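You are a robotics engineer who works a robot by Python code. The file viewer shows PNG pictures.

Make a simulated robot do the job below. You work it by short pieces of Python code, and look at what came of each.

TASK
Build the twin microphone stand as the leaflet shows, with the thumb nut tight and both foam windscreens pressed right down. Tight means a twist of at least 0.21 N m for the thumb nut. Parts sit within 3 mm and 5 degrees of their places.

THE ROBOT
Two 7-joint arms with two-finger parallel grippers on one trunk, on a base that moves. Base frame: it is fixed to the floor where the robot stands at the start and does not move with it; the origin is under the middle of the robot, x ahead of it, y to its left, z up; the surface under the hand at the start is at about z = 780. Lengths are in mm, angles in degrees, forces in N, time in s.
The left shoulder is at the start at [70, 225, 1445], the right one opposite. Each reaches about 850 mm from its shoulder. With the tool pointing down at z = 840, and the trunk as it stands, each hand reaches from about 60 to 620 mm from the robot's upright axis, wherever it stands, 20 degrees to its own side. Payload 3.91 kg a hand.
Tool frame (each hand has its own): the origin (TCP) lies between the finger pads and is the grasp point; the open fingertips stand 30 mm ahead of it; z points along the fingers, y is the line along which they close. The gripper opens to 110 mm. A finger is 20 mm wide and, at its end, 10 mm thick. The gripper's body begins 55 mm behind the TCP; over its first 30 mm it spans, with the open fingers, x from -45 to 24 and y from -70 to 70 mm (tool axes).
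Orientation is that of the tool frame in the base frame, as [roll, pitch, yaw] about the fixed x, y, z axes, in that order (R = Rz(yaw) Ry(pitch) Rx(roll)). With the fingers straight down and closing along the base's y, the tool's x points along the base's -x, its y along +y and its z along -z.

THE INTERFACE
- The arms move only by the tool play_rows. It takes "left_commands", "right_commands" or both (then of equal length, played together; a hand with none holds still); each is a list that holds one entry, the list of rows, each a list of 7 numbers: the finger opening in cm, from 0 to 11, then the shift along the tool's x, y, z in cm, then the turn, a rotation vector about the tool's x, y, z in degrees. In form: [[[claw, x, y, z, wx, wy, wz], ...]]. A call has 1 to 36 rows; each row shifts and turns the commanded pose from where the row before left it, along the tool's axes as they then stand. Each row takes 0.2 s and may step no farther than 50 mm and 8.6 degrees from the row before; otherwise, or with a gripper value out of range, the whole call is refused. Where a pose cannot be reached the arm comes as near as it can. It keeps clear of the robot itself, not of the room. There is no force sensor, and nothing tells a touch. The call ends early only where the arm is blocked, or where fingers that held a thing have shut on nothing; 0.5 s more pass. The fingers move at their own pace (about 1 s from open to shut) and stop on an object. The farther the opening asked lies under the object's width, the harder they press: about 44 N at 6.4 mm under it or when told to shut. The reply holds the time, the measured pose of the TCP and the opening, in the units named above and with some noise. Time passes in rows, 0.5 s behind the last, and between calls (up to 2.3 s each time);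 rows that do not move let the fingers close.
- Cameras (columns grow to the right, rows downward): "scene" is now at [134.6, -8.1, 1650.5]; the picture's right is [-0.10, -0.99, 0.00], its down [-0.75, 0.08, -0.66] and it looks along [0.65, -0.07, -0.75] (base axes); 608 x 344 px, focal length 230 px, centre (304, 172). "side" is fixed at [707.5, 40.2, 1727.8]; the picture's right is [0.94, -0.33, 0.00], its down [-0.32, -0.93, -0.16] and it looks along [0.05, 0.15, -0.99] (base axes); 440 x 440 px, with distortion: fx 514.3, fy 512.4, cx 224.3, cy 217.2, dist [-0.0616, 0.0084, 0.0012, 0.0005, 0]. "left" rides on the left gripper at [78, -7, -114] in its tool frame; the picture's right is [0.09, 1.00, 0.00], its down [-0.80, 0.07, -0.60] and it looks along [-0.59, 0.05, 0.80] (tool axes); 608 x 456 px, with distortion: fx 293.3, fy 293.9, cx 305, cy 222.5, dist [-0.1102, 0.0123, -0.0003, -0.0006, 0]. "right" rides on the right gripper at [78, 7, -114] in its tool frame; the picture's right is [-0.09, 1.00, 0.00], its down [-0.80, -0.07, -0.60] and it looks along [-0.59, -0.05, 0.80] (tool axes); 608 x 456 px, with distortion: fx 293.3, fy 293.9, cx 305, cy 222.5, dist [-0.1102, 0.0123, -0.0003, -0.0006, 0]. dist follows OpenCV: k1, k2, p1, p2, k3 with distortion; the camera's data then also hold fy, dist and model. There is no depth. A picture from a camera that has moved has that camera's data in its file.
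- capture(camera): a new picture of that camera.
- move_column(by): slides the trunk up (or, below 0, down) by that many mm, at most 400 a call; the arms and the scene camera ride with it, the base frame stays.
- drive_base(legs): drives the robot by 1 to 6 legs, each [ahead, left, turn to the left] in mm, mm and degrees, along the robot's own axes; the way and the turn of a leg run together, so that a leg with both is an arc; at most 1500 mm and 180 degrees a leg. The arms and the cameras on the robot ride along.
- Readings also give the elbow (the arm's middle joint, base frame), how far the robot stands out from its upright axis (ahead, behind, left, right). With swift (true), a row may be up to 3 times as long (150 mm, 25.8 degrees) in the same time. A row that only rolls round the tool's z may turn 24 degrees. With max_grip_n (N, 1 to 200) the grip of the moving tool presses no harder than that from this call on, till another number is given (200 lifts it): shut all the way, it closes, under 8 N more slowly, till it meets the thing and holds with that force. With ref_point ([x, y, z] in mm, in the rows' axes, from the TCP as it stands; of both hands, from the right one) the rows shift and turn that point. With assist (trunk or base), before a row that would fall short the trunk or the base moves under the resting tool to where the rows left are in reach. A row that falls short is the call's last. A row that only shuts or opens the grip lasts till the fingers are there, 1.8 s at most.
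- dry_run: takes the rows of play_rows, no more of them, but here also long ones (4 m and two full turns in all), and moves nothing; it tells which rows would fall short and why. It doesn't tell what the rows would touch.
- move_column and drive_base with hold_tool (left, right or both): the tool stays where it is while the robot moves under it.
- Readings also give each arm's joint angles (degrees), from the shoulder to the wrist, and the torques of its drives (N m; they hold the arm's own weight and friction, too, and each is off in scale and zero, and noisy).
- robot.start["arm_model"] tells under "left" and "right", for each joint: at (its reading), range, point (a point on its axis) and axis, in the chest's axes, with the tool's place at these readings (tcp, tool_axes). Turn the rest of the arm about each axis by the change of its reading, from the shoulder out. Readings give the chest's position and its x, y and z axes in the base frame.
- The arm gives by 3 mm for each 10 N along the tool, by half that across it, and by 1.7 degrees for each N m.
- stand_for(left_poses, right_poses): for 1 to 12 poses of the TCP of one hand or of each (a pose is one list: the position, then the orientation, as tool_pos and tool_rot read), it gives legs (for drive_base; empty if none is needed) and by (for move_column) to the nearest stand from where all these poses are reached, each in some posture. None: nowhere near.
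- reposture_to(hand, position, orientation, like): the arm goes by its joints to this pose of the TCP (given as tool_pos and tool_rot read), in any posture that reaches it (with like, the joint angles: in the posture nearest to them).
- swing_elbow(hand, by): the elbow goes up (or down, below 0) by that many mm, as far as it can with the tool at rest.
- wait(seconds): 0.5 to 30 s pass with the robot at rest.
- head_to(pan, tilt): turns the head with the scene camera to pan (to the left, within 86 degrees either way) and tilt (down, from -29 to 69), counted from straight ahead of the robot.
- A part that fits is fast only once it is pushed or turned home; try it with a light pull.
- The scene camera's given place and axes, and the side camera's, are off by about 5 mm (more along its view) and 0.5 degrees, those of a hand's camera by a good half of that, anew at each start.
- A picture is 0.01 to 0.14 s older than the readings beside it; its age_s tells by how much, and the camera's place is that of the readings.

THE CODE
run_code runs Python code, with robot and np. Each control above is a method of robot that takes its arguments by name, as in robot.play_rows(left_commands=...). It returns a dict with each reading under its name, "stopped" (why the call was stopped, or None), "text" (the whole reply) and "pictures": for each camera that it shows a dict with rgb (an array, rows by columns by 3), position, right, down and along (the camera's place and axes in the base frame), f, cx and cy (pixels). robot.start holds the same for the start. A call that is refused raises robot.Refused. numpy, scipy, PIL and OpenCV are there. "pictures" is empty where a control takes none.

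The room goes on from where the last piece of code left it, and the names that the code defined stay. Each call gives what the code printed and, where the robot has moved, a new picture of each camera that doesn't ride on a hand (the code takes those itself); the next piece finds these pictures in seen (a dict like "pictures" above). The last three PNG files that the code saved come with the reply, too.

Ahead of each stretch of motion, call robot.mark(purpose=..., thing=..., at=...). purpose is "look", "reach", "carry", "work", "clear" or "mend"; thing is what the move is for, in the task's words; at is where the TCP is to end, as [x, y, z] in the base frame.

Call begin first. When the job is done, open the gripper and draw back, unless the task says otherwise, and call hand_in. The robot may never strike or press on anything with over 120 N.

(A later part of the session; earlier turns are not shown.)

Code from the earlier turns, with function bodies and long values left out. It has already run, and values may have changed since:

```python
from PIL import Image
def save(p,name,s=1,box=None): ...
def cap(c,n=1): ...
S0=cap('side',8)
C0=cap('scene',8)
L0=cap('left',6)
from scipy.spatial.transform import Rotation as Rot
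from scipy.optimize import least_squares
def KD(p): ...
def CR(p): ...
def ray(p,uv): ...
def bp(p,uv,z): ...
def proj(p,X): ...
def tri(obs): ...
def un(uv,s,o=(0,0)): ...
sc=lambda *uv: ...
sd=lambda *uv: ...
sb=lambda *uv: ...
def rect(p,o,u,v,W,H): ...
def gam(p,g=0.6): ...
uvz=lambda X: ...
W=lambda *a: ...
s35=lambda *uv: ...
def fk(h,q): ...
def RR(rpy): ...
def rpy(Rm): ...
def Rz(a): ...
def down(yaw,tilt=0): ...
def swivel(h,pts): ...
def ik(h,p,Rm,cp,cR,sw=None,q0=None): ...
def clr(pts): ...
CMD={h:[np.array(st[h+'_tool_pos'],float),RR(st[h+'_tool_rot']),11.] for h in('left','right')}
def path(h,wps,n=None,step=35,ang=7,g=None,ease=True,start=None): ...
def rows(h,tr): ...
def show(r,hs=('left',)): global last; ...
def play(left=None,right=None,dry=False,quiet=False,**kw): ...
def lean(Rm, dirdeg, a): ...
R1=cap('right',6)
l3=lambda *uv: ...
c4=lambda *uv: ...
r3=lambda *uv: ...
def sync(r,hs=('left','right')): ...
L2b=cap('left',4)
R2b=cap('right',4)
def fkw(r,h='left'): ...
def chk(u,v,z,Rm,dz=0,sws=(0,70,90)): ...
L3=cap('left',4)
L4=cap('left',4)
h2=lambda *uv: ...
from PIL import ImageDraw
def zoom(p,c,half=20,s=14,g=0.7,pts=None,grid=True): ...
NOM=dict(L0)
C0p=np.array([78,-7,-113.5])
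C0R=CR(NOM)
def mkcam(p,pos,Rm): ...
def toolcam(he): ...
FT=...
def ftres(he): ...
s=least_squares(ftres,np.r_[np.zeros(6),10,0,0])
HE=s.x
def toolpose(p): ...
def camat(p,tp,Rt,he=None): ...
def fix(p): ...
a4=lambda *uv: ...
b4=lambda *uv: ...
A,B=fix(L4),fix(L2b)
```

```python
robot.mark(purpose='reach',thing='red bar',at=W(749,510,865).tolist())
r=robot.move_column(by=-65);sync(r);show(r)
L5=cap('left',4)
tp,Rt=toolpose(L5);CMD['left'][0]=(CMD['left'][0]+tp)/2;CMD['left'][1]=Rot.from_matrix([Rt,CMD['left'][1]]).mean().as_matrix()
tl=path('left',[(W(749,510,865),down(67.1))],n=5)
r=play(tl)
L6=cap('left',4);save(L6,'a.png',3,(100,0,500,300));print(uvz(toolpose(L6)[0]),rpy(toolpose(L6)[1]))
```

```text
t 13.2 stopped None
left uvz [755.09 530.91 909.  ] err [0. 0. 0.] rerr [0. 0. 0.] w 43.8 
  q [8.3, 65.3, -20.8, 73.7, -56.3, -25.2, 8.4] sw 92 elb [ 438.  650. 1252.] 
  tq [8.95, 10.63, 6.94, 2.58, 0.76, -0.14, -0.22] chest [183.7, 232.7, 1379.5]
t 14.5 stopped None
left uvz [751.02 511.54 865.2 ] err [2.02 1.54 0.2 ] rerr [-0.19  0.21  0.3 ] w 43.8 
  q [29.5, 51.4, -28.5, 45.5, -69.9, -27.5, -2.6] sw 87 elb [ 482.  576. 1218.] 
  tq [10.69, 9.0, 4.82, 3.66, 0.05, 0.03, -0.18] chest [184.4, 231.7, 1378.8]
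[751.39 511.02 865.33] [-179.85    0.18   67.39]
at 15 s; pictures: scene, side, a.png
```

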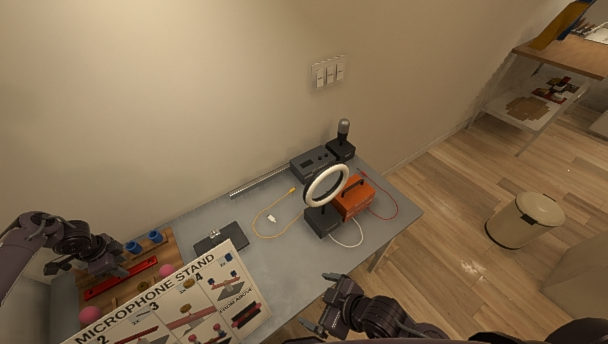

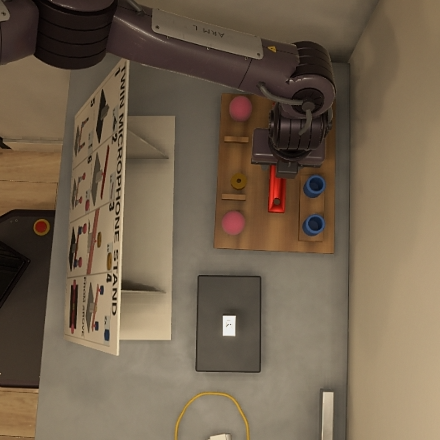

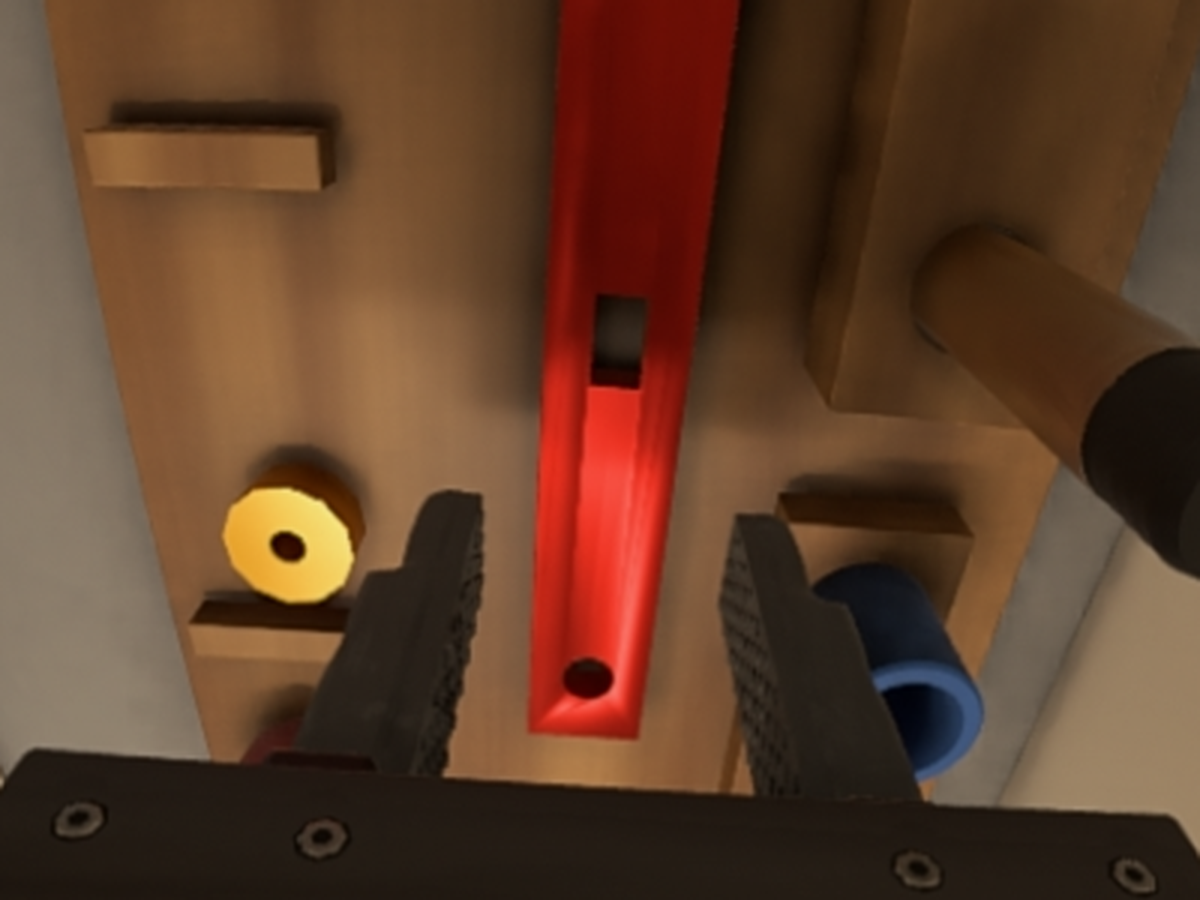

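```python
c3=lambda *uv:un(uv,3,(100,0))
VIEW={'2':L2b,'4':L4,'6':L6}
OBS={'nut':{'4':a4(304,650),'2':b4(234,76),'6':c3(288,546)},'clip2':{'4':a4(853,953),'2':b4(765,264)},
'barcR':{'4':a4(652,811),'2':b4(558,207),'6':c3(638,738)},'barcL':{'2':b4(474,226),'6':c3(528,732)},
'rib2a':{'4':a4(205,780),'2':b4(175,230),'6':c3(197,655)},'rib2c':{'4':a4(200,748),'2':b4(162,201),'6':c3(190,622)},'rib2b':{'4':a4(382,765),'2':b4(323,191)},
'rib1a':{'4':a4(102,275),'6':c3(85,131)},'rib1b':{'4':a4(110,323),'6':c3(93,185)},'rib1c':{'4':a4(323,318),'6':c3(322,191)},
'block':{'4':a4(744,949),'2':b4(670,338)},'block2':{'4':a4(918,571),'6':c3(973,535)},'mblock':{'4':a4(779,469),'6':c3(831,408)},'mblockfoot':{'4':a4(756,436),'6':c3(806,358)},
'blockfoot':{'4':a4(752,559),'6':c3(781,493)},'ribfoot':{'4':a4(207,730),'6':c3(207,601)},
's1':{'4':a4(573,392),'6':c3(594,294)},'s2':{'4':a4(618,392),'6':c3(646,297)},'s3':{'4':a4(574,470),'6':c3(590,385)},'s4':{'4':a4(617,468),'6':c3(640,388)},'h2':{'2':b4(501,150),'6':c3(588,678)}}
def BA(verbose=True,extra=None):
    global HE,PT,CAM,TP
    vs=list(VIEW);ns=list(OBS)
    X0=[tri([(fix(VIEW[v]),uv) for v,uv in OBS[n].items()])[0] for n in ns]
    tps=[toolpose(VIEW[v]) for v in vs]
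    idx={v:[i for i,n in enumerate(ns) if v in OBS[n]] for v in vs};uvs={v:np.array([OBS[ns[i]][v] for i in idx[v]]) for v in vs}
    def unpack(x):
        he=x[:9];d=x[9:9+6*len(vs)].reshape(-1,6);X=x[9+6*len(vs):].reshape(-1,3)
        tp={v:(tps[i][0]+d[i,:3],Rot.from_rotvec(np.radians(d[i,3:])).as_matrix()@tps[i][1]) for i,v in enumerate(vs)}
        return he,d,X,{v:camat(VIEW[v],*tp[v],he) for v in vs},tp
    def f(x):
        he,d,X,cs,_=unpack(x)
        return np.concatenate([ftres(he),(d/[.7,.7,.7,.1,.1,.1]).ravel()]+[(proj(cs[v],X[idx[v]])-uvs[v]).ravel()/.35 for v in vs if idx[v]]+([extra(dict(zip(ns,X)))] if extra else []))
    s=least_squares(f,np.r_[HE,np.zeros(6*len(vs)),np.ravel(X0)],loss='soft_l1')
    HE,d,X,CAM,TP=unpack(s.x);PT=dict(zip(ns,X))
    print('HE',HE,'cost',s.cost)
    for v,e in zip(vs,d): print(v,uvz(e[:3]),e[3:])
    for n in ns:
        if verbose is True or n in verbose: print(n,uvz(PT[n]),[round(float(np.linalg.norm(proj(CAM[v],PT[n])-uv)),1) for v,uv in OBS[n].items()])
BA()
print([uvz(bp(CAM['6'],c3(*a),797)) for a in[(560,3),(740,3),(528,732),(638,738),(540,450),(681,450)]],uvz(TP['6'][0]),rpy(TP['6'][1]))
```

```text
HE [ 0.17  1.63  0.74 -0.26  0.02 -0.01  9.42  0.67  0.09] cost 9.444978585063389
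2 [0.12 0.17 0.09] [ 0.01 -0.02 -0.01]
4 [ 0.76 -0.32  0.31] [-0.02 -0.01  0.02]
6 [-1.44 -0.14 -0.44] [ 0.  0. -0.]
nut [677.44 491.21 801.14] [0.3, 0.1, 0.1]
clip2 [809.   405.63 839.99] [0.1, 0.1]
barcR [760.56 432.88 797.74] [0.1, 0.1, 0.1]
barcL [731.02 434.84 798.65] [0.0, 0.0]
rib2a [646.51 458.15 799.24] [0.4, 0.1, 0.3]
rib2c [646.39 466.39 797.04] [0.2, 0.3, 0.4]
rib2b [690.21 456.37 798.01] [0.0, 0.0]
rib1a [652.11 577.23 799.52] [0.0, 0.0]
rib1b [651.7  567.85 800.17] [0.0, 0.0]
rib1c [694.51 565.27 795.53] [0.1, 0.1]
block [785.91 382.48 802.52] [0.0, 0.0]
block2 [832.   501.58 805.84] [0.0, 0.0]
mblock [792.49 531.99 814.69] [0.3, 0.2]
mblockfoot [794.82 530.41 777.67] [0.1, 0.1]
blockfoot [792.3  499.54 783.98] [0.2, 0.1]
ribfoot [646.44 465.98 786.24] [0.1, 0.1]
s1 [746.68 549.05 805.32] [0.1, 0.1]
s2 [756.4  549.4  807.96] [0.4, 0.2]
s3 [746.1  530.14 801.15] [0.2, 0.2]
s4 [756.19 530.41 802.73] [0.4, 0.2]
h2 [746.83 453.78 799.01] [0.0, 0.0]
[array([739.71, 596.58, 797.  ]), array([770.5 , 597.82, 797.  ]), array([730.85, 433.41, 797.  ]), array([760.68, 432.23, 797.  ]), array([735.48, 513.93, 797.  ]), array([766.07, 514.92, 797.  ])] [749.95 510.88 864.89] [-179.85    0.18   67.39]
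at 15 s; pictures: none, as the robot has not moved
```

```python
def rel(du=0,dv=0,dz=0,h='left'): return CMD[h][0]+W(du,dv,dz)
def hold(g=None,n=1,h='left',after=None):
    p,Rm,g0=after[-1] if after else CMD[h]
    return [(p,Rm,g0 if g is None else g)]*n
tl=path('left',[(rel(0.6,0,-45.3),)],n=5)
robot.mark(purpose='reach',thing='red bar',at=tl[-1][0].tolist())
r=play(tl);L7=cap('left',3)
r=play(hold(0),max_grip_n=200);L8=cap('left',4)
print(uvz(toolpose(L7)[0]),uvz(toolpose(L8)[0]))
save(np.hstack([L7['rgb'][:300,150:450],L8['rgb'][:300,150:450]]),'a.png',2.5)
```

```text
t 16.0 stopped None
left uvz [751.42 508.92 820.1 ] err [ 1.82 -1.08  0.4 ] rerr [-0.19  0.21  0.3 ] w 43.8 
  q [33.1, 45.3, -32.1, 32.5, -62.2, -25.9, -11.5] sw 92 elb [ 488.  544. 1206.] 
  tq [10.81, 8.89, 3.82, 3.77, 0.22, -0.02, -0.13] chest [184.4, 231.6, 1378.8]
t 17.8 stopped None
left uvz [750.79 508.59 817.4 ] err [ 1.19 -1.41 -2.3 ] rerr [-0.18  0.31  0.3 ] w 29.4 
  q [33.0, 45.3, -32.1, 32.6, -62.3, -26.0, -11.4] sw 92 elb [ 486.  545. 1206.] 
  tq [11.54, 8.83, 3.86, 3.77, 0.11, -0.09, -0.15] chest [184.8, 231.6, 1378.8]
[751.09 510.59 818.92] [750.48 510.43 818.37]
at 18 s; pictures: scene, side, a.png
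```

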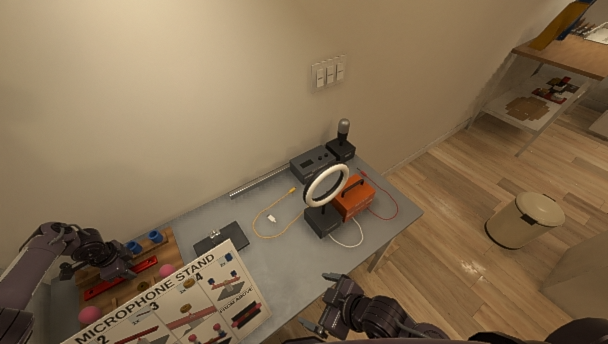

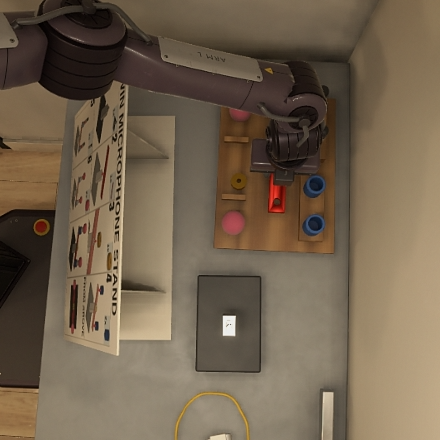

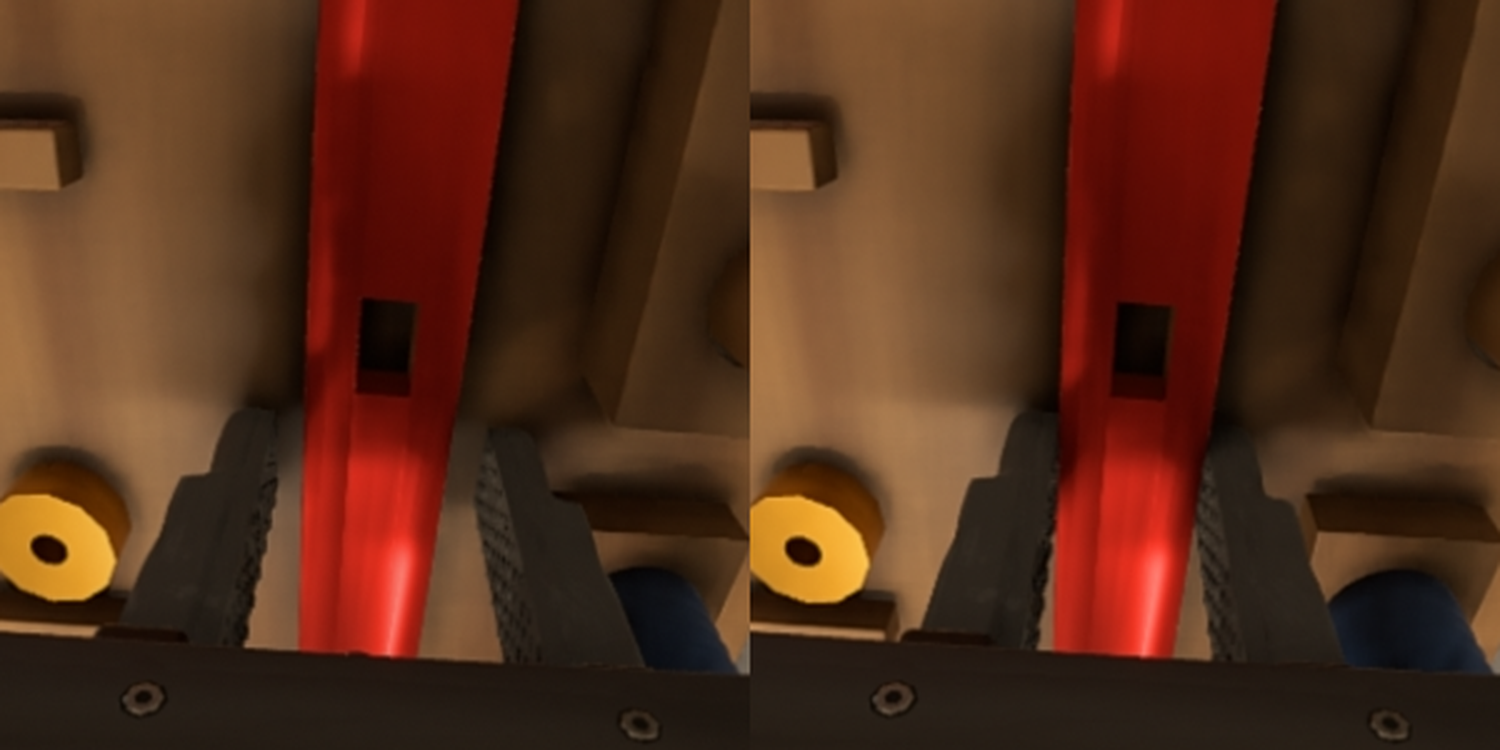

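```python
R3=cap('right',6)
save(np.hstack([zoom(R1,(135,195),g=1),zoom(R2b,(311,192),g=1),zoom(R3,proj(R3,W(660,233,880)),g=1)]),'a.png')
save(zoom(S0,(229,325),g=2),'b.png')
```

```text
at 18 s; pictures: a.png, b.png
```

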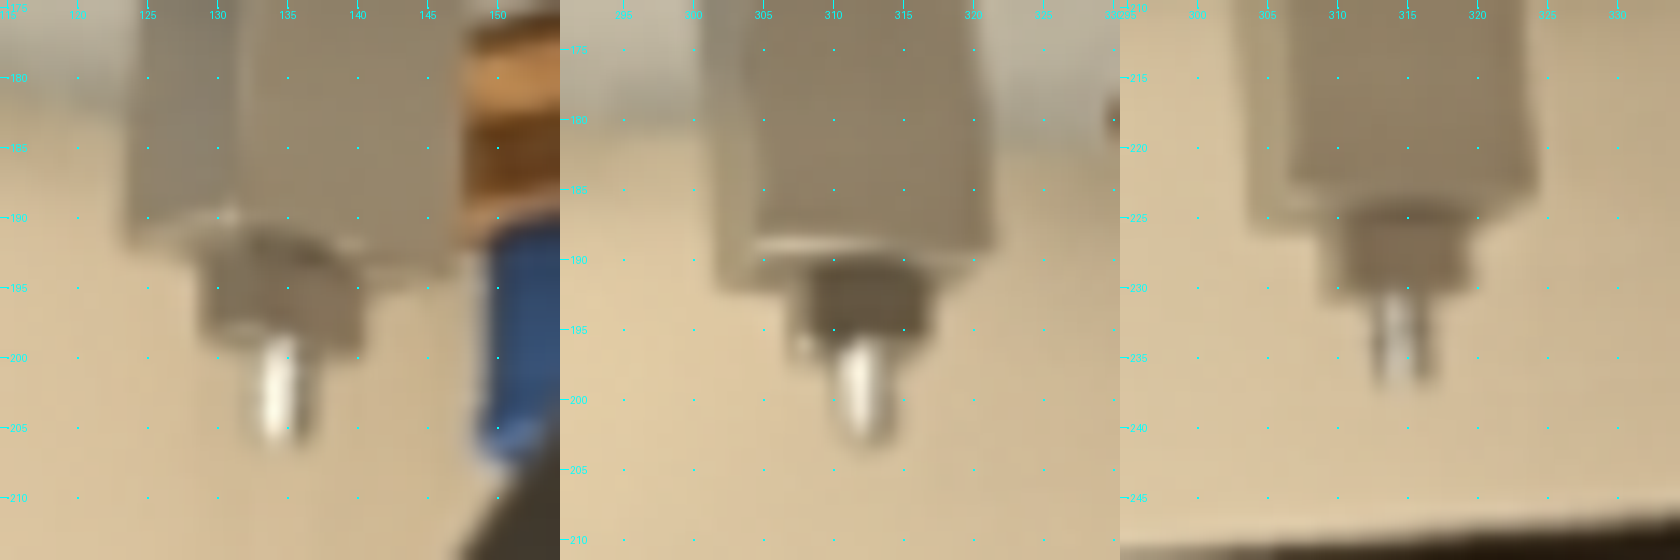

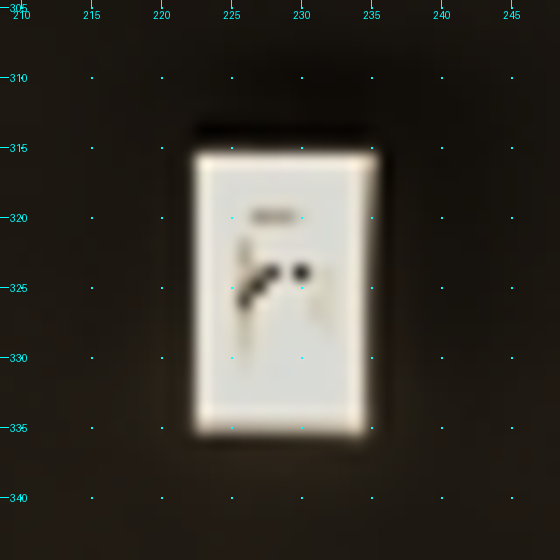

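```python
for n,o in [('studtop',[(R1,(135.1,206)),(R2b,(312.7,203)),(R3,(315,237.2)),(S0,(228.7,325.5))]),('tenontop',[(R1,(134.6,199.2)),(R2b,(312,196.6)),(R3,(314.4,230.7)),(S0,(228.7,325.5))]),('shoulder',[(R1,(135,193)),(R2b,(311.5,190.6)),(R3,(314,224.6)),(S0,(228.7,325.5))])]:
    X,e=tri([(p,np.array(a,float)) for p,a in o]);print(n,uvz(X),e)
cp=np.array(last['chest position']);cR=np.array(last['chest axes']).T
chk(700,300,935,down(70),sws=(80,90));chk(692,205,940,down(70),sws=(80,90));chk(660,205,935,down(70),sws=(80,90))
tl=path('left',[(W(748,509,865),),(W(738,455,912),down(68)),(W(712,290,940),down(70))],step=35)
print(len(tl));play(tl,dry=True)
play(tl+path('left',[(W(692,205,940),)],start=tl[-1]),dry=True)
```

```text
studtop [660.36 232.48 895.85] [array([-0.6, -1.5]), array([0.4, 0.4]), array([-0.,  1.]), array([-0.2, -0.3])]
tenontop [660.69 231.85 883.59] [array([-0.1, -1.6]), array([0.3, 0.6]), array([-0.2,  0.9]), array([-0.1, -0.3])]
shoulder [660.61 231.62 872.12] [array([-0.1, -1.8]), array([0.3, 0.8]), array([-0.4,  0.9]), array([-0.2, -0.5])]
(700, 300, 935) 80 [ 46.  44. -50.  68. -83. -30.  42.] 0.0 elb [ 517.  519. 1229.] clr 182
(700, 300, 935) 90 [ 53.  47. -64.  70. -79. -22.  46.] 0.0 elb [ 529.  523. 1254.] clr 203
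(692, 205, 940) 80 [ 55.  30. -59.  58. -83. -31.  48.] 0.0 elb [ 533.  442. 1235.] clr 189
(692, 205, 940) 90 [ 61.  32. -71.  60. -79. -22.  52.] 0.0 elb [ 543.  444. 1256.] clr 197
(660, 205, 935) 80 [ 53.  33. -61.  67. -83. -30.  55.] 0.0 elb [ 529.  459. 1229.] clr 167
(660, 205, 935) 90 [ 60.  35. -74.  69. -79. -22.  58.] 0.0 elb [ 542.  460. 1254.] clr 167
11
every row is in reach
every row is in reach
at 18 s; pictures: scene, side
```

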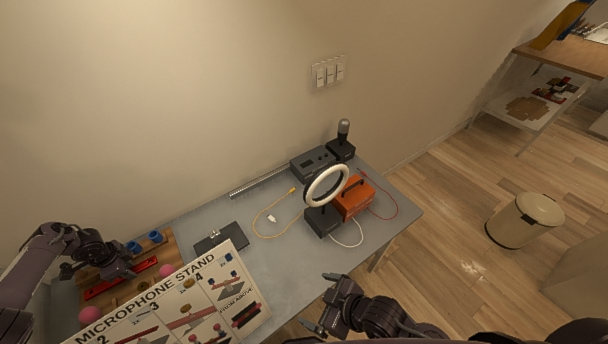

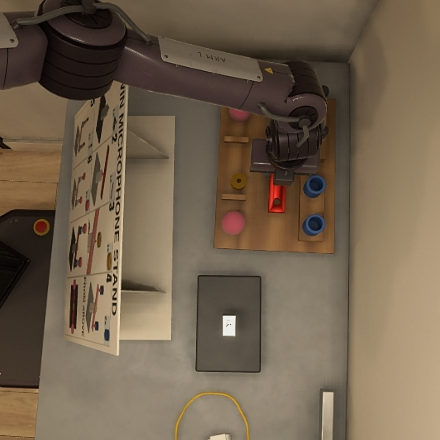

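```python
tl=path('left',[(W(749,509,862),),(W(742,455,910),down(67.5)),(W(722,280,936),down(69.5)),(W(692,204,936),down(70))],step=35)
robot.mark(purpose='carry',thing='red bar',at=W(660,204,903).tolist())
r=play(tl);L9=cap('left',6);print(uvz(toolpose(L9)[0]),rpy(toolpose(L9)[1]))
save(L9,'a.png',3,(100,0,500,300))
c=proj(fix(L9),W(660.5,232,880));print(c)
save(np.hstack([zoom(L9,c,45,8),zoom(L9,(306,140),30,12)]),'b.png')
```

```text
t 21.4 stopped None
left uvz [693.8  205.48 936.  ] err [1.8  1.48 0.  ] rerr [-0.1  0.4 -0. ] w 29.4 
  q [61.6, 33.3, -73.5, 60.6, -77.9, -20.0, 52.0] sw 92 elb [ 544.  449. 1261.] 
  tq [15.57, 2.38, 7.02, 2.98, 0.14, -0.07, -0.18] chest [184.6, 229.7, 1381.3]
[694.21 207.02 936.16] [-179.58    0.15   69.99]
[246.87 118.75]
at 21 s; pictures: scene, side, a.png, b.png
```

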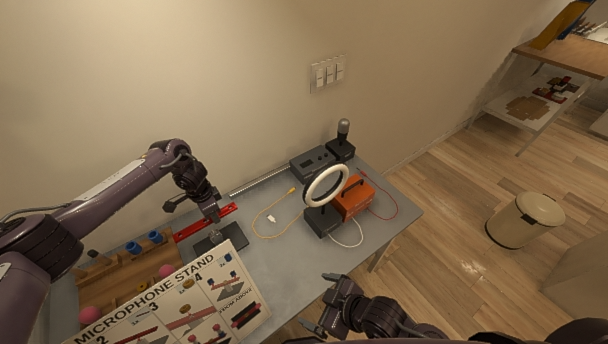

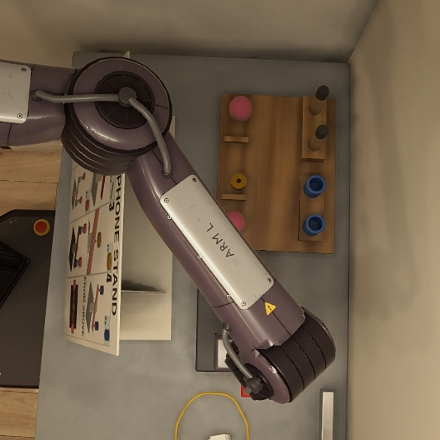

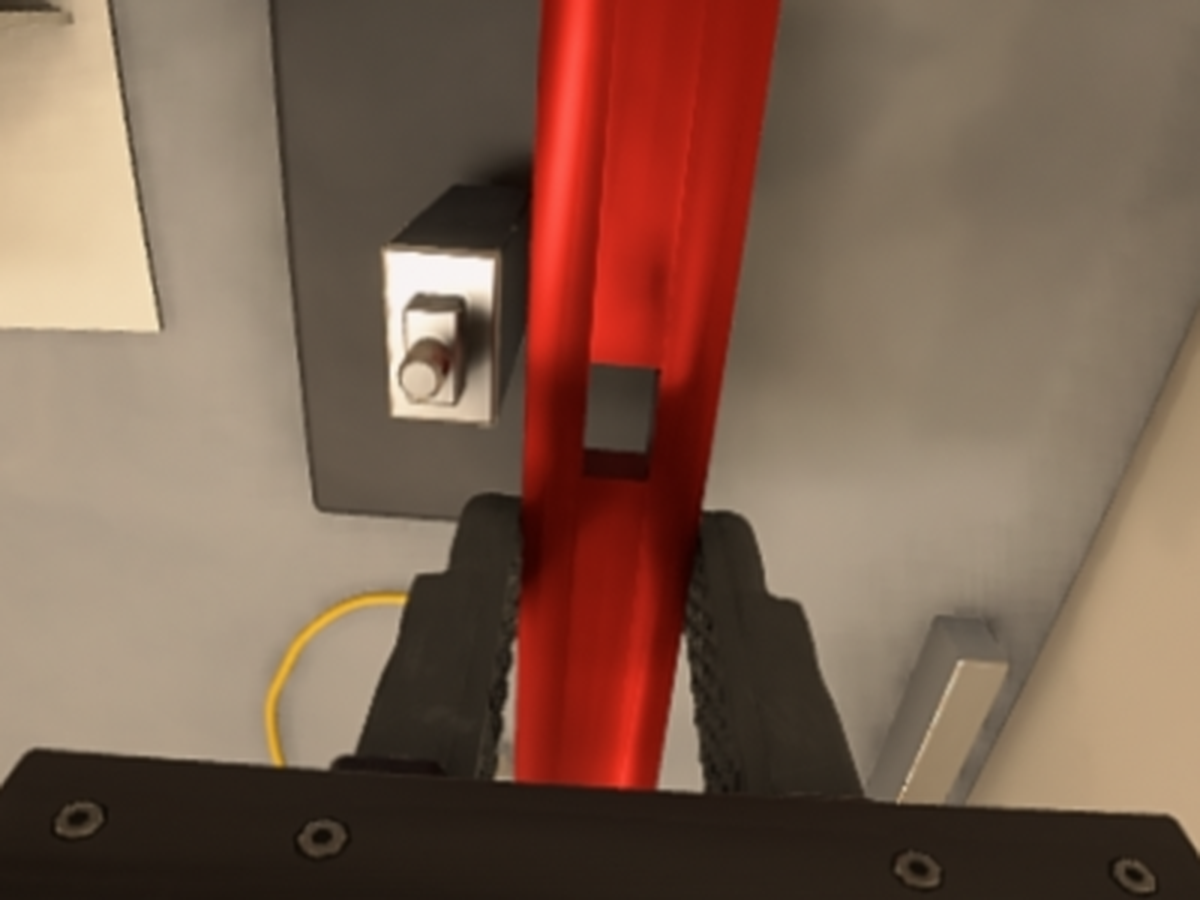

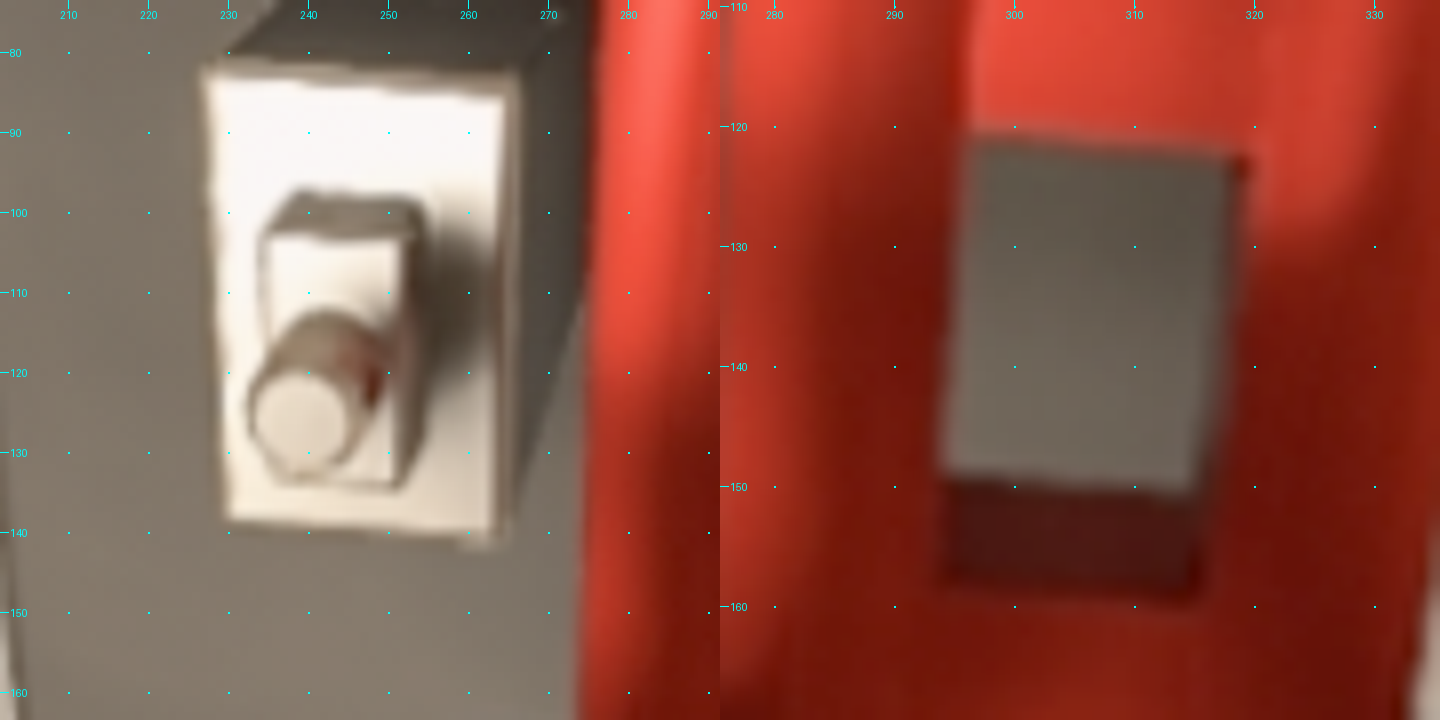

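```python
A=fix(L9);tp9,Rt9=toolpose(L9);TC=toolcam(HE)
slot=bp(TC,np.array([(296.3,120.4),(319.9,122.2),(293.5,158.2),(315.7,159.7)]),20.6);print('slot tool',slot,slot.mean(0))
for zz in(29,30.6,32):print(zz,bp(TC,np.array([(293.7,148.9),(314.5,150.6)]),zz))
sw_=tp9+Rt9@(slot.mean(0)+[0,0,10]);print('slot bottom world',uvz(sw_))
sh=uvz(bp(A,np.array([(226.5,81),(266.5,83.2),(229.6,138.8),(264.6,141.2)]),872));print(sh,sh.mean(0))
tn=uvz(bp(A,np.array([(233.8,102.3),(252.6,103.3),(251.8,134.9)]),882));print(tn,(tn[0]+tn[2])/2)
print('stud',uvz(bp(A,np.array((239.1,126.3)),895)))
def edgepts(p,a,b,n=15,half=4,ch=None):
    a,b=np.array(a,float),np.array(b,float);d=(b-a)/np.linalg.norm(b-a);nn=np.array([-d[1],d[0]])
    from scipy.ndimage import map_coordinates
    im=p['rgb'].astype(float);out=[];s=np.arange(-half,half+.01,.1)
    for t in np.linspace(0,1,n):
        c=a+(b-a)*t;xy=c+s[:,None]*nn
        pr=np.array([map_coordinates(im[...,k],[xy[:,1],xy[:,0]],order=3,mode='nearest') for k in range(3)])
        g=np.linalg.norm(np.gradient(pr,axis=1),axis=0) if ch is None else np.abs(np.gradient(np.array(ch)@pr))
        k=g.argmax();m=(np.abs(s-s[k])<1.2);w=np.maximum(g[m]-.3*g[k],0);out.append(c+nn*(s[m]@w/w.sum()))
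    return np.array(out)
def ang(X): 
    k=np.polyfit(X[:,1],X[:,0],1);return round(np.degrees(np.arctan(k[0])),2),round(np.polyval(k,232),2),round(np.std(np.polyval(k,X[:,1])-X[:,0]),2)
print('base edge',ang(uvz(bp(A,edgepts(L9,c3(270,10),c3(313,490)),792))))
zb=(tp9+Rt9@slot.mean(0))[2]
print('bar L',ang(uvz(bp(A,edgepts(L9,c3(543,10),c3(521,470),ch=[1,-1,0]),zb))),'bar R',ang(uvz(bp(A,edgepts(L9,c3(780,10),c3(707,480),ch=[1,-1,0]),zb))))
R4=cap('right',4);save(zoom(R4,(310,225),50,10,g=1),'a.png')
save(np.hstack([zoom(L9,(207,168),15,14),zoom(L9,(153,110),15,14),zoom(L9,(422,213),15,14)]),'b.png')
save(np.hstack([zoom(L2b,(137,247),15,14),zoom(L2b,(290,210),15,14),zoom(L2b,(202,225),15,14)]),'c.png')
```

```text
slot tool [[37.09 -5.11 20.6 ]
 [37.2   5.68 20.6 ]
 [18.42 -5.15 20.6 ]
 [18.56  5.75 20.6 ]] [27.82  0.29 20.6 ]
29 [[19.78 -5.37 29.  ]
 [19.77  5.3  29.  ]]
30.6 [[19.12 -5.37 30.6 ]
 [19.11  5.42 30.6 ]]
32 [[18.54 -5.37 32.  ]
 [18.54  5.53 32.  ]]
slot bottom world [694.53 234.76 905.49]
[[647.94 250.59 872.  ]
 [670.73 250.74 872.  ]
 [647.82 216.04 872.  ]
 [669.88 215.95 872.  ]] [659.09 233.33 872.  ]
[[653.79 241.44 882.  ]
 [664.26 241.54 882.  ]
 [663.5  223.24 882.  ]] [658.65 232.34 882.  ]
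stud [658.88 232.42 895.  ]
base edge (np.float64(0.76), np.float64(602.37), np.float64(0.07))
bar L (np.float64(0.58), np.float64(679.56), np.float64(0.04)) bar R (np.float64(0.78), np.float64(709.48), np.float64(0.06))
at 21 s; pictures: a.png, b.png, c.png
```

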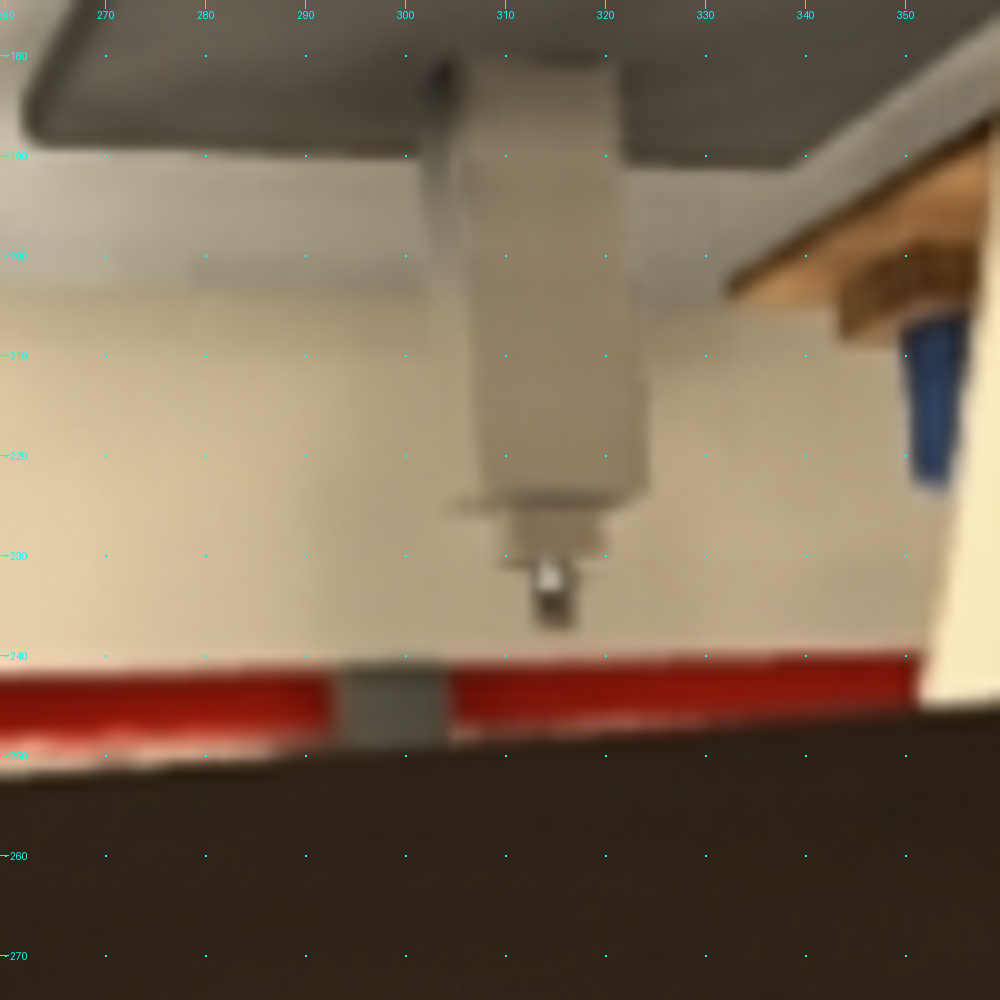

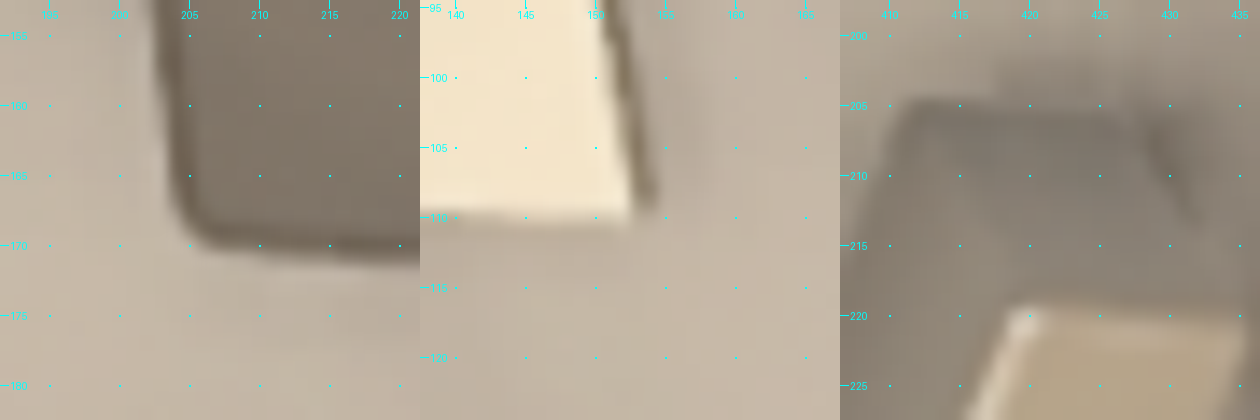

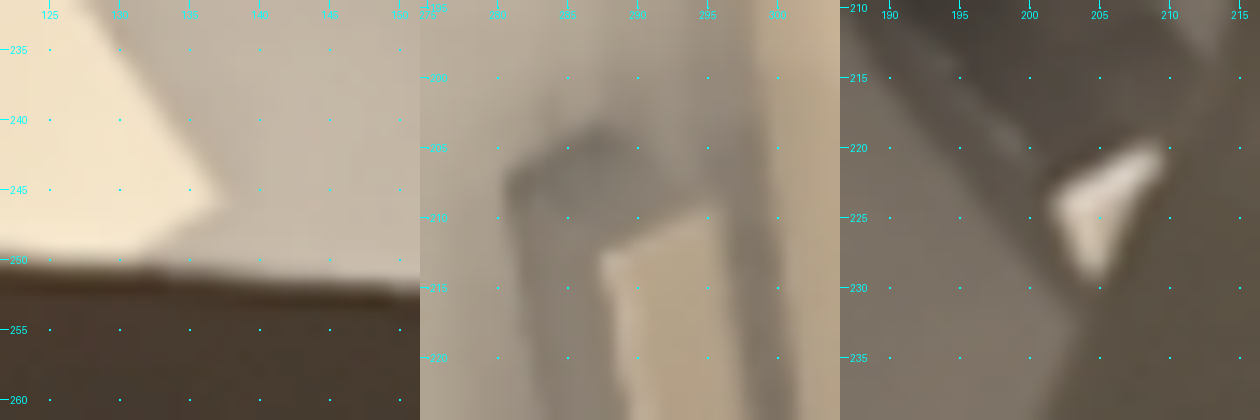

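```python
VIEW['9']=L9
ar=lambda *a:np.array(a,float)
OBS.update({'shc':{'9':ar(226.5,81),'2':ar(201.1,223.6)},'foot':{'9':ar(152.9,110.3),'2':ar(137.5,246.2)},'alu':{'9':ar(418.6,219.3),'2':ar(287.2,212.5)},'alu2':{'9':ar(411.1,204.3),'2':ar(280.1,207)}})
BA(['shc','foot','alu','alu2','nut','barcR'])
A=CAM['9'];tp9,Rt9=TP['9'];TC=toolcam(HE);print(uvz(tp9),rpy(Rt9))
for zt in(20,20.6,21.2):
    eL=bp(TC,edgepts(L9,c3(543,10),c3(521,470),ch=[1,-1,0]),zt);eR=bp(TC,edgepts(L9,c3(780,10),c3(707,480),ch=[1,-1,0]),zt)
    kL=np.polyfit(eL[:,0],eL[:,1],1);kR=np.polyfit(eR[:,0],eR[:,1],1)
    print(zt,[(round(np.polyval(kR,x)-np.polyval(kL,x),2),round((np.polyval(kR,x)+np.polyval(kL,x))/2,2)) for x in(0,28,80)])
for dz in(-2,0,2,4):
    sh=uvz(bp(A,np.array([(226.5,81),(266.5,83.2),(229.6,138.8),(264.6,141.2)]),872+dz));tn=uvz(bp(A,np.array([(233.8,102.3),(252.6,103.3),(251.8,134.9)]),883.5+dz))
    print(dz,sh.mean(0),(tn[0]+tn[2])/2,uvz(bp(A,np.array((239.1,126.3)),895.8+dz)))
slot=bp(TC,np.array([(296.3,120.4),(319.9,122.2),(293.5,158.2),(315.7,159.7)]),20.6);print(uvz(tp9+Rt9@(slot.mean(0)+[0,0,12])))
print('bar near-bottom edge in right cam',proj(R4,tp9+Rt9@[35,-15,32.5]),proj(R4,tp9+Rt9@[0,-25,30]),'stud',proj(R4,W(659,232.5,896)))
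```

```text
HE [ 0.06  1.58  0.71 -0.28  0.06 -0.02  9.42  0.67  0.1 ] cost 10.067733133070739
2 [ 0.23  0.25 -0.08] [ 0.03 -0.04 -0.01]
4 [ 0.83 -0.27  0.3 ] [-0.02 -0.02  0.02]
6 [-1.34 -0.01 -0.36] [ 0.  0. -0.]
9 [-0.12 -0.15  0.13] [-0.    0.01  0.01]
nut [677.63 491.48 801.37] [0.3, 0.1, 0.1]
barcR [760.67 433.26 798.01] [0.1, 0.1, 0.1]
shc [649.13 251.52 877.63] [0.0, 0.0]
foot [557.18 204.93 784.54] [0.0, 0.1]
alu [825.25 114.03 798.09] [0.1, 0.2]
alu2 [820.96 120.15 778.73] [0.1, 0.2]
[694.1  206.87 936.29] [-179.57    0.16   70.  ]
20 [(np.float64(29.67), np.float64(0.14)), (np.float64(29.79), np.float64(0.22)), (np.float64(30.02), np.float64(0.38))]
20.6 [(np.float64(29.81), np.float64(0.17)), (np.float64(29.93), np.float64(0.25)), (np.float64(30.15), np.float64(0.41))]
21.2 [(np.float64(29.95), np.float64(0.19)), (np.float64(30.07), np.float64(0.28)), (np.float64(30.29), np.float64(0.43))]
-2 [658.59 232.56 870.  ] [658.41 231.99 881.5 ] [658.49 231.8  893.8 ]
0 [658.95 233.15 872.  ] [658.79 232.63 883.5 ] [658.9  232.49 895.8 ]
2 [659.3  233.74 874.  ] [659.17 233.27 885.5 ] [659.31 233.18 897.8 ]
4 [659.65 234.33 876.  ] [659.54 233.9  887.5 ] [659.71 233.87 899.8 ]
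[694.38 234.59 903.61]
bar near-bottom edge in right cam [316.94 243.88] [300.95 244.85] stud [315.49 238.12]
at 21 s; pictures: none, as the robot has not moved
```

```python
tl=path('left',[(rel(-34.85,-0.7,0.7),)],n=4)
r=play(tl);L10=cap('left',6);R5=cap('right',4);print(uvz(toolpose(L10)[0]),rpy(toolpose(L10)[1]))
save(np.hstack([zoom(L10,(306,135),30,12),zoom(R5,(312,225),30,12,g=1)]),'a.png');save(L10,'b.png',3,(100,0,500,300))
```

```text
t 22.7 stopped None
left uvz [657.73 204.91 936.6 ] err [ 0.58  1.61 -0.1 ] rerr [-0.1  0.4 -0. ] w 29.4 
  q [63.3, 36.9, -80.7, 71.8, -76.0, -17.4, 61.3] sw 95 elb [ 547.  459. 1267.] 
  tq [14.92, 2.14, 7.64, 2.58, 0.0, -0.13, -0.12] chest [183.1, 230.8, 1381.0]
[658.64 206.76 935.54] [-179.53    0.15   70.04]
at 23 s; pictures: scene, side, a.png, b.png
```

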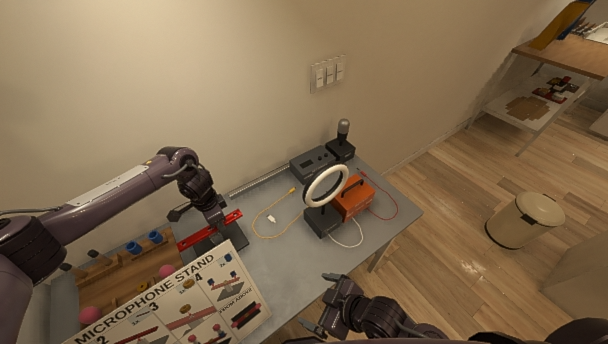

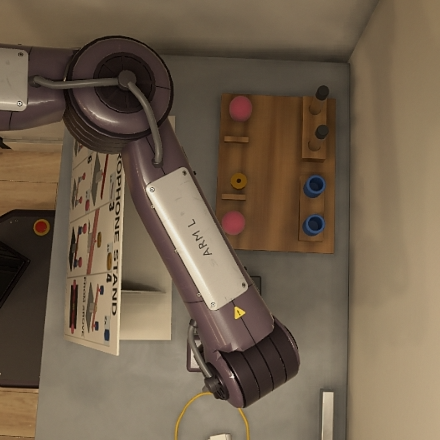

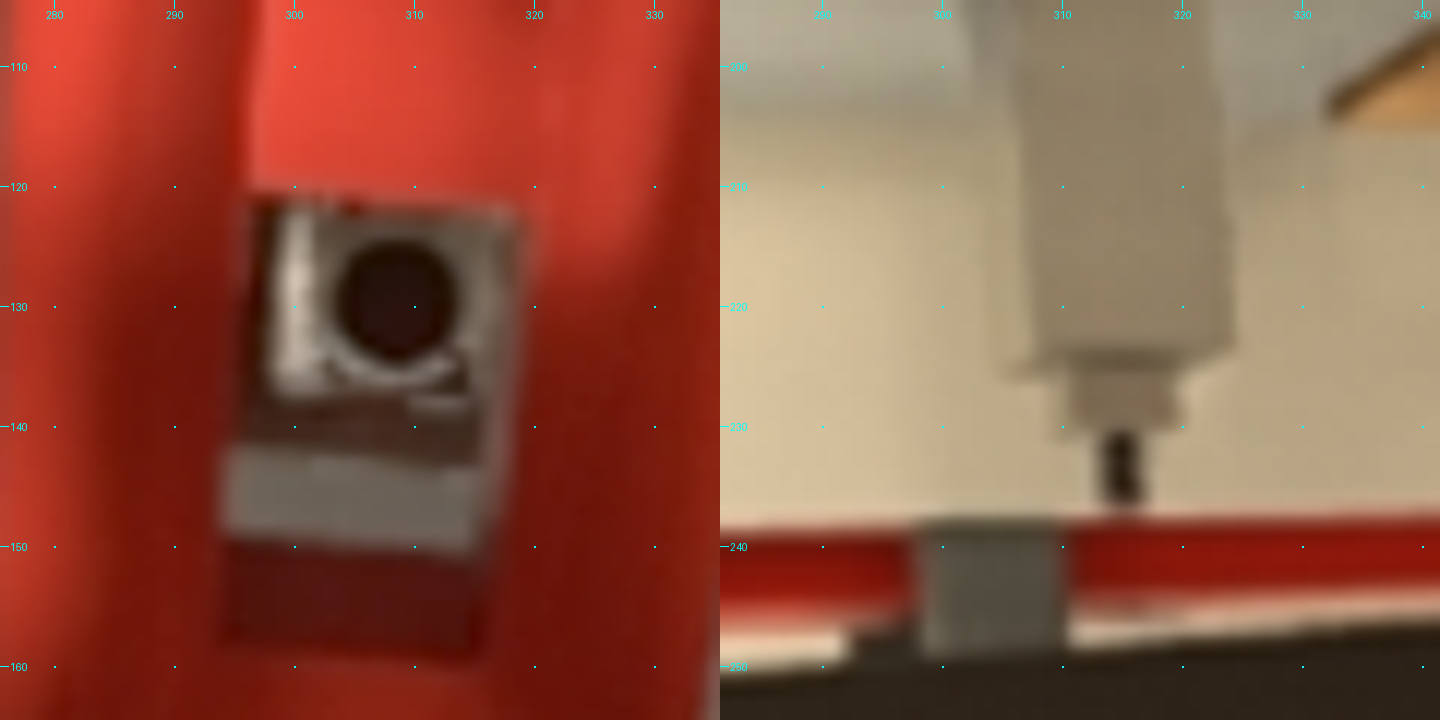

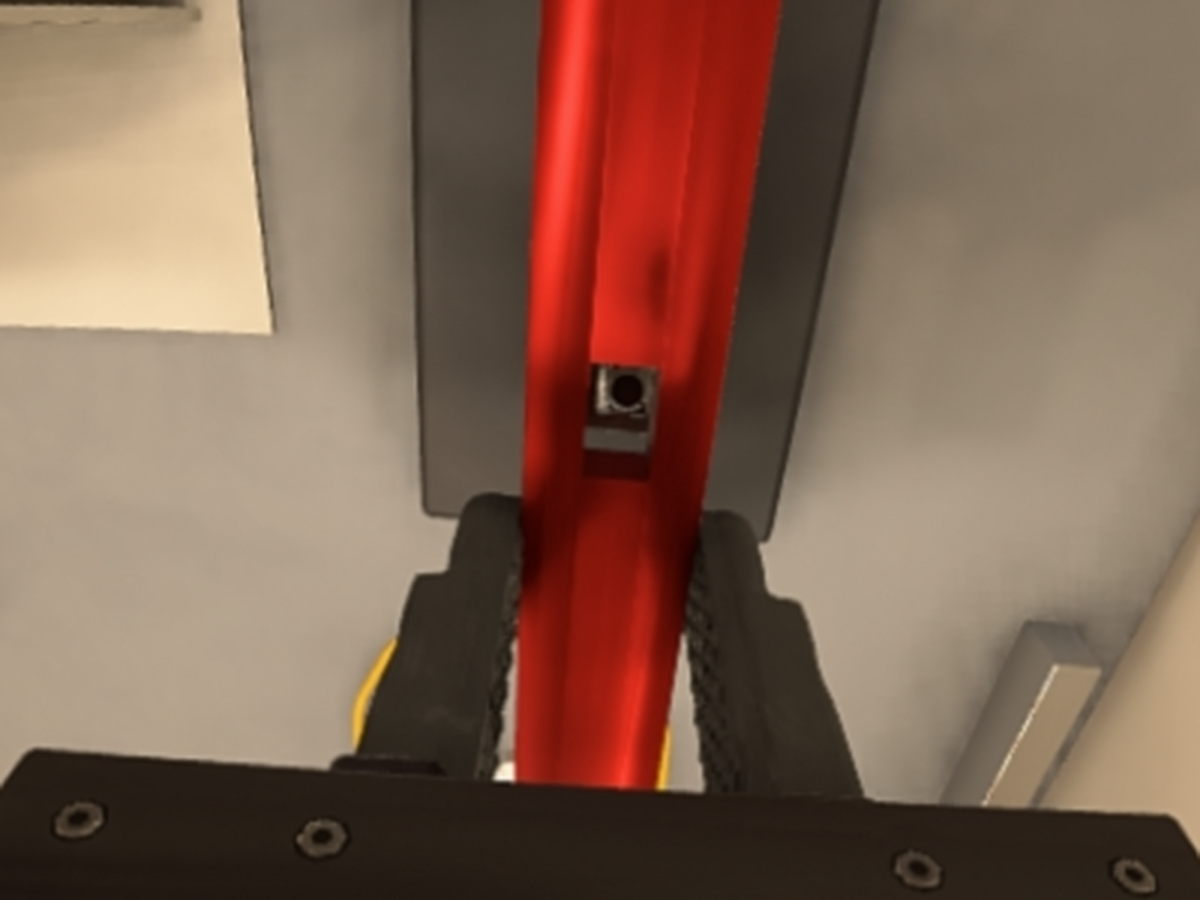

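```python
VIEW['10']=L10
OBS['foot']['10']=c3(272,333);OBS['alu']['10']=c3(1055,664);OBS['alu2']['10']=c3(1028,621)
OBS['stud']={'9':ar(239.1,126.0),'10':ar(308.4,129.6)};OBS['tenonc']={'9':ar(251.8,134.9),'10':ar(315.3,138.6)}
BA(['shc','foot','alu','alu2','stud','tenonc'])
A=CAM['10'];tp,Rt=TP['10'];TC=toolcam(HE)
slot=bp(TC,np.array([(296.3,120.4),(319.9,122.2),(293.5,158.2),(315.7,159.7)]),20.6);print('slot bottom',uvz(tp+Rt@(slot.mean(0)+[0,0,12])),'far edge',uvz(tp+Rt@(slot[2:].mean(0)+[0,0,12])),'tcp',uvz(tp))
for z in(897,899,901):print(uvz(bp(A,ar(308.4,129.6),z)),uvz(bp(A,np.array([(297.8,137.6),(315.3,138.6)]),z-12.3)).round(2).tolist())
print('base',ang(uvz(bp(A,edgepts(L10,c3(412,10),c3(422,490)),793))),ang(uvz(bp(A,edgepts(L10,c3(880,10),c3(776,520)),793))))
```

```text
HE [ 0.1   1.49  0.77 -0.3   0.04 -0.04  9.42  0.66  0.11] cost 12.046477584064817
2 [ 0.25  0.33 -0.07] [ 0.02 -0.05 -0.03]
4 [ 0.95 -0.27  0.31] [-0.02 -0.02  0.02]
6 [-1.15 -0.07 -0.34] [ 0.  0. -0.]
9 [-0.13  0.35  0.44] [ 0.04 -0.    0.04]
10 [-0.09 -0.53 -0.3 ] [-0.03  0.02 -0.  ]
shc [649.2  252.11 878.52] [0.0, 0.1]
foot [557.5  205.69 785.6 ] [0.2, 0.2, 0.2]
alu [821.78 119.61 805.09] [0.3, 0.3, 0.2]
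alu2 [819.59 122.59 782.12] [0.2, 0.2, 0.1]
stud [659.86 234.83 901.  ] [0.0, 0.0]
tenonc [664.53 226.29 889.82] [0.1, 0.1]
slot bottom [658.75 233.95 902.55] far edge [658.69 224.63 902.58] tcp [658.55 206.24 935.24]
[660.   233.48 897.  ] [[654.78, 224.11, 884.7], [664.85, 224.34, 884.7]]
[659.93 234.16 899.  ] [[654.77, 224.85, 886.7], [664.73, 225.08, 886.7]]
[659.86 234.84 901.  ] [[654.77, 225.6, 888.7], [664.6, 225.82, 888.7]]
base (np.float64(0.64), np.float64(602.4), np.float64(0.08)) (np.float64(0.74), np.float64(715.79), np.float64(0.06))
at 23 s; pictures: none, as the robot has not moved
```

```python
tl=path('left',[(rel(1.0,0.45,-3),),(rel(1.0,0.45,-16),)],n=4)
r=play(tl);L11=cap('left',6);R5=cap('right',4);print(uvz(toolpose(L11)[0]),rpy(toolpose(L11)[1]))
save(np.hstack([zoom(L11,(306,135),30,12),zoom(R5,(312,225),30,12,g=1)]),'a.png')
```

```text
t 23.7 stopped None
left uvz [657.6  203.17 921.4 ] err [-0.55 -0.58  0.7 ] rerr [-0.1  0.3  0.1] w 29.4 
  q [62.2, 35.5, -81.4, 69.2, -74.1, -17.7, 59.7] sw 96 elb [ 545.  457. 1263.] 
  tq [14.19, 1.72, 6.03, 1.59, 0.0, -0.05, -0.21] chest [183.8, 229.3, 1380.5]
[658.91 203.79 921.92] [-179.75   -0.04   69.98]
at 24 s; pictures: scene, side, a.png
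```

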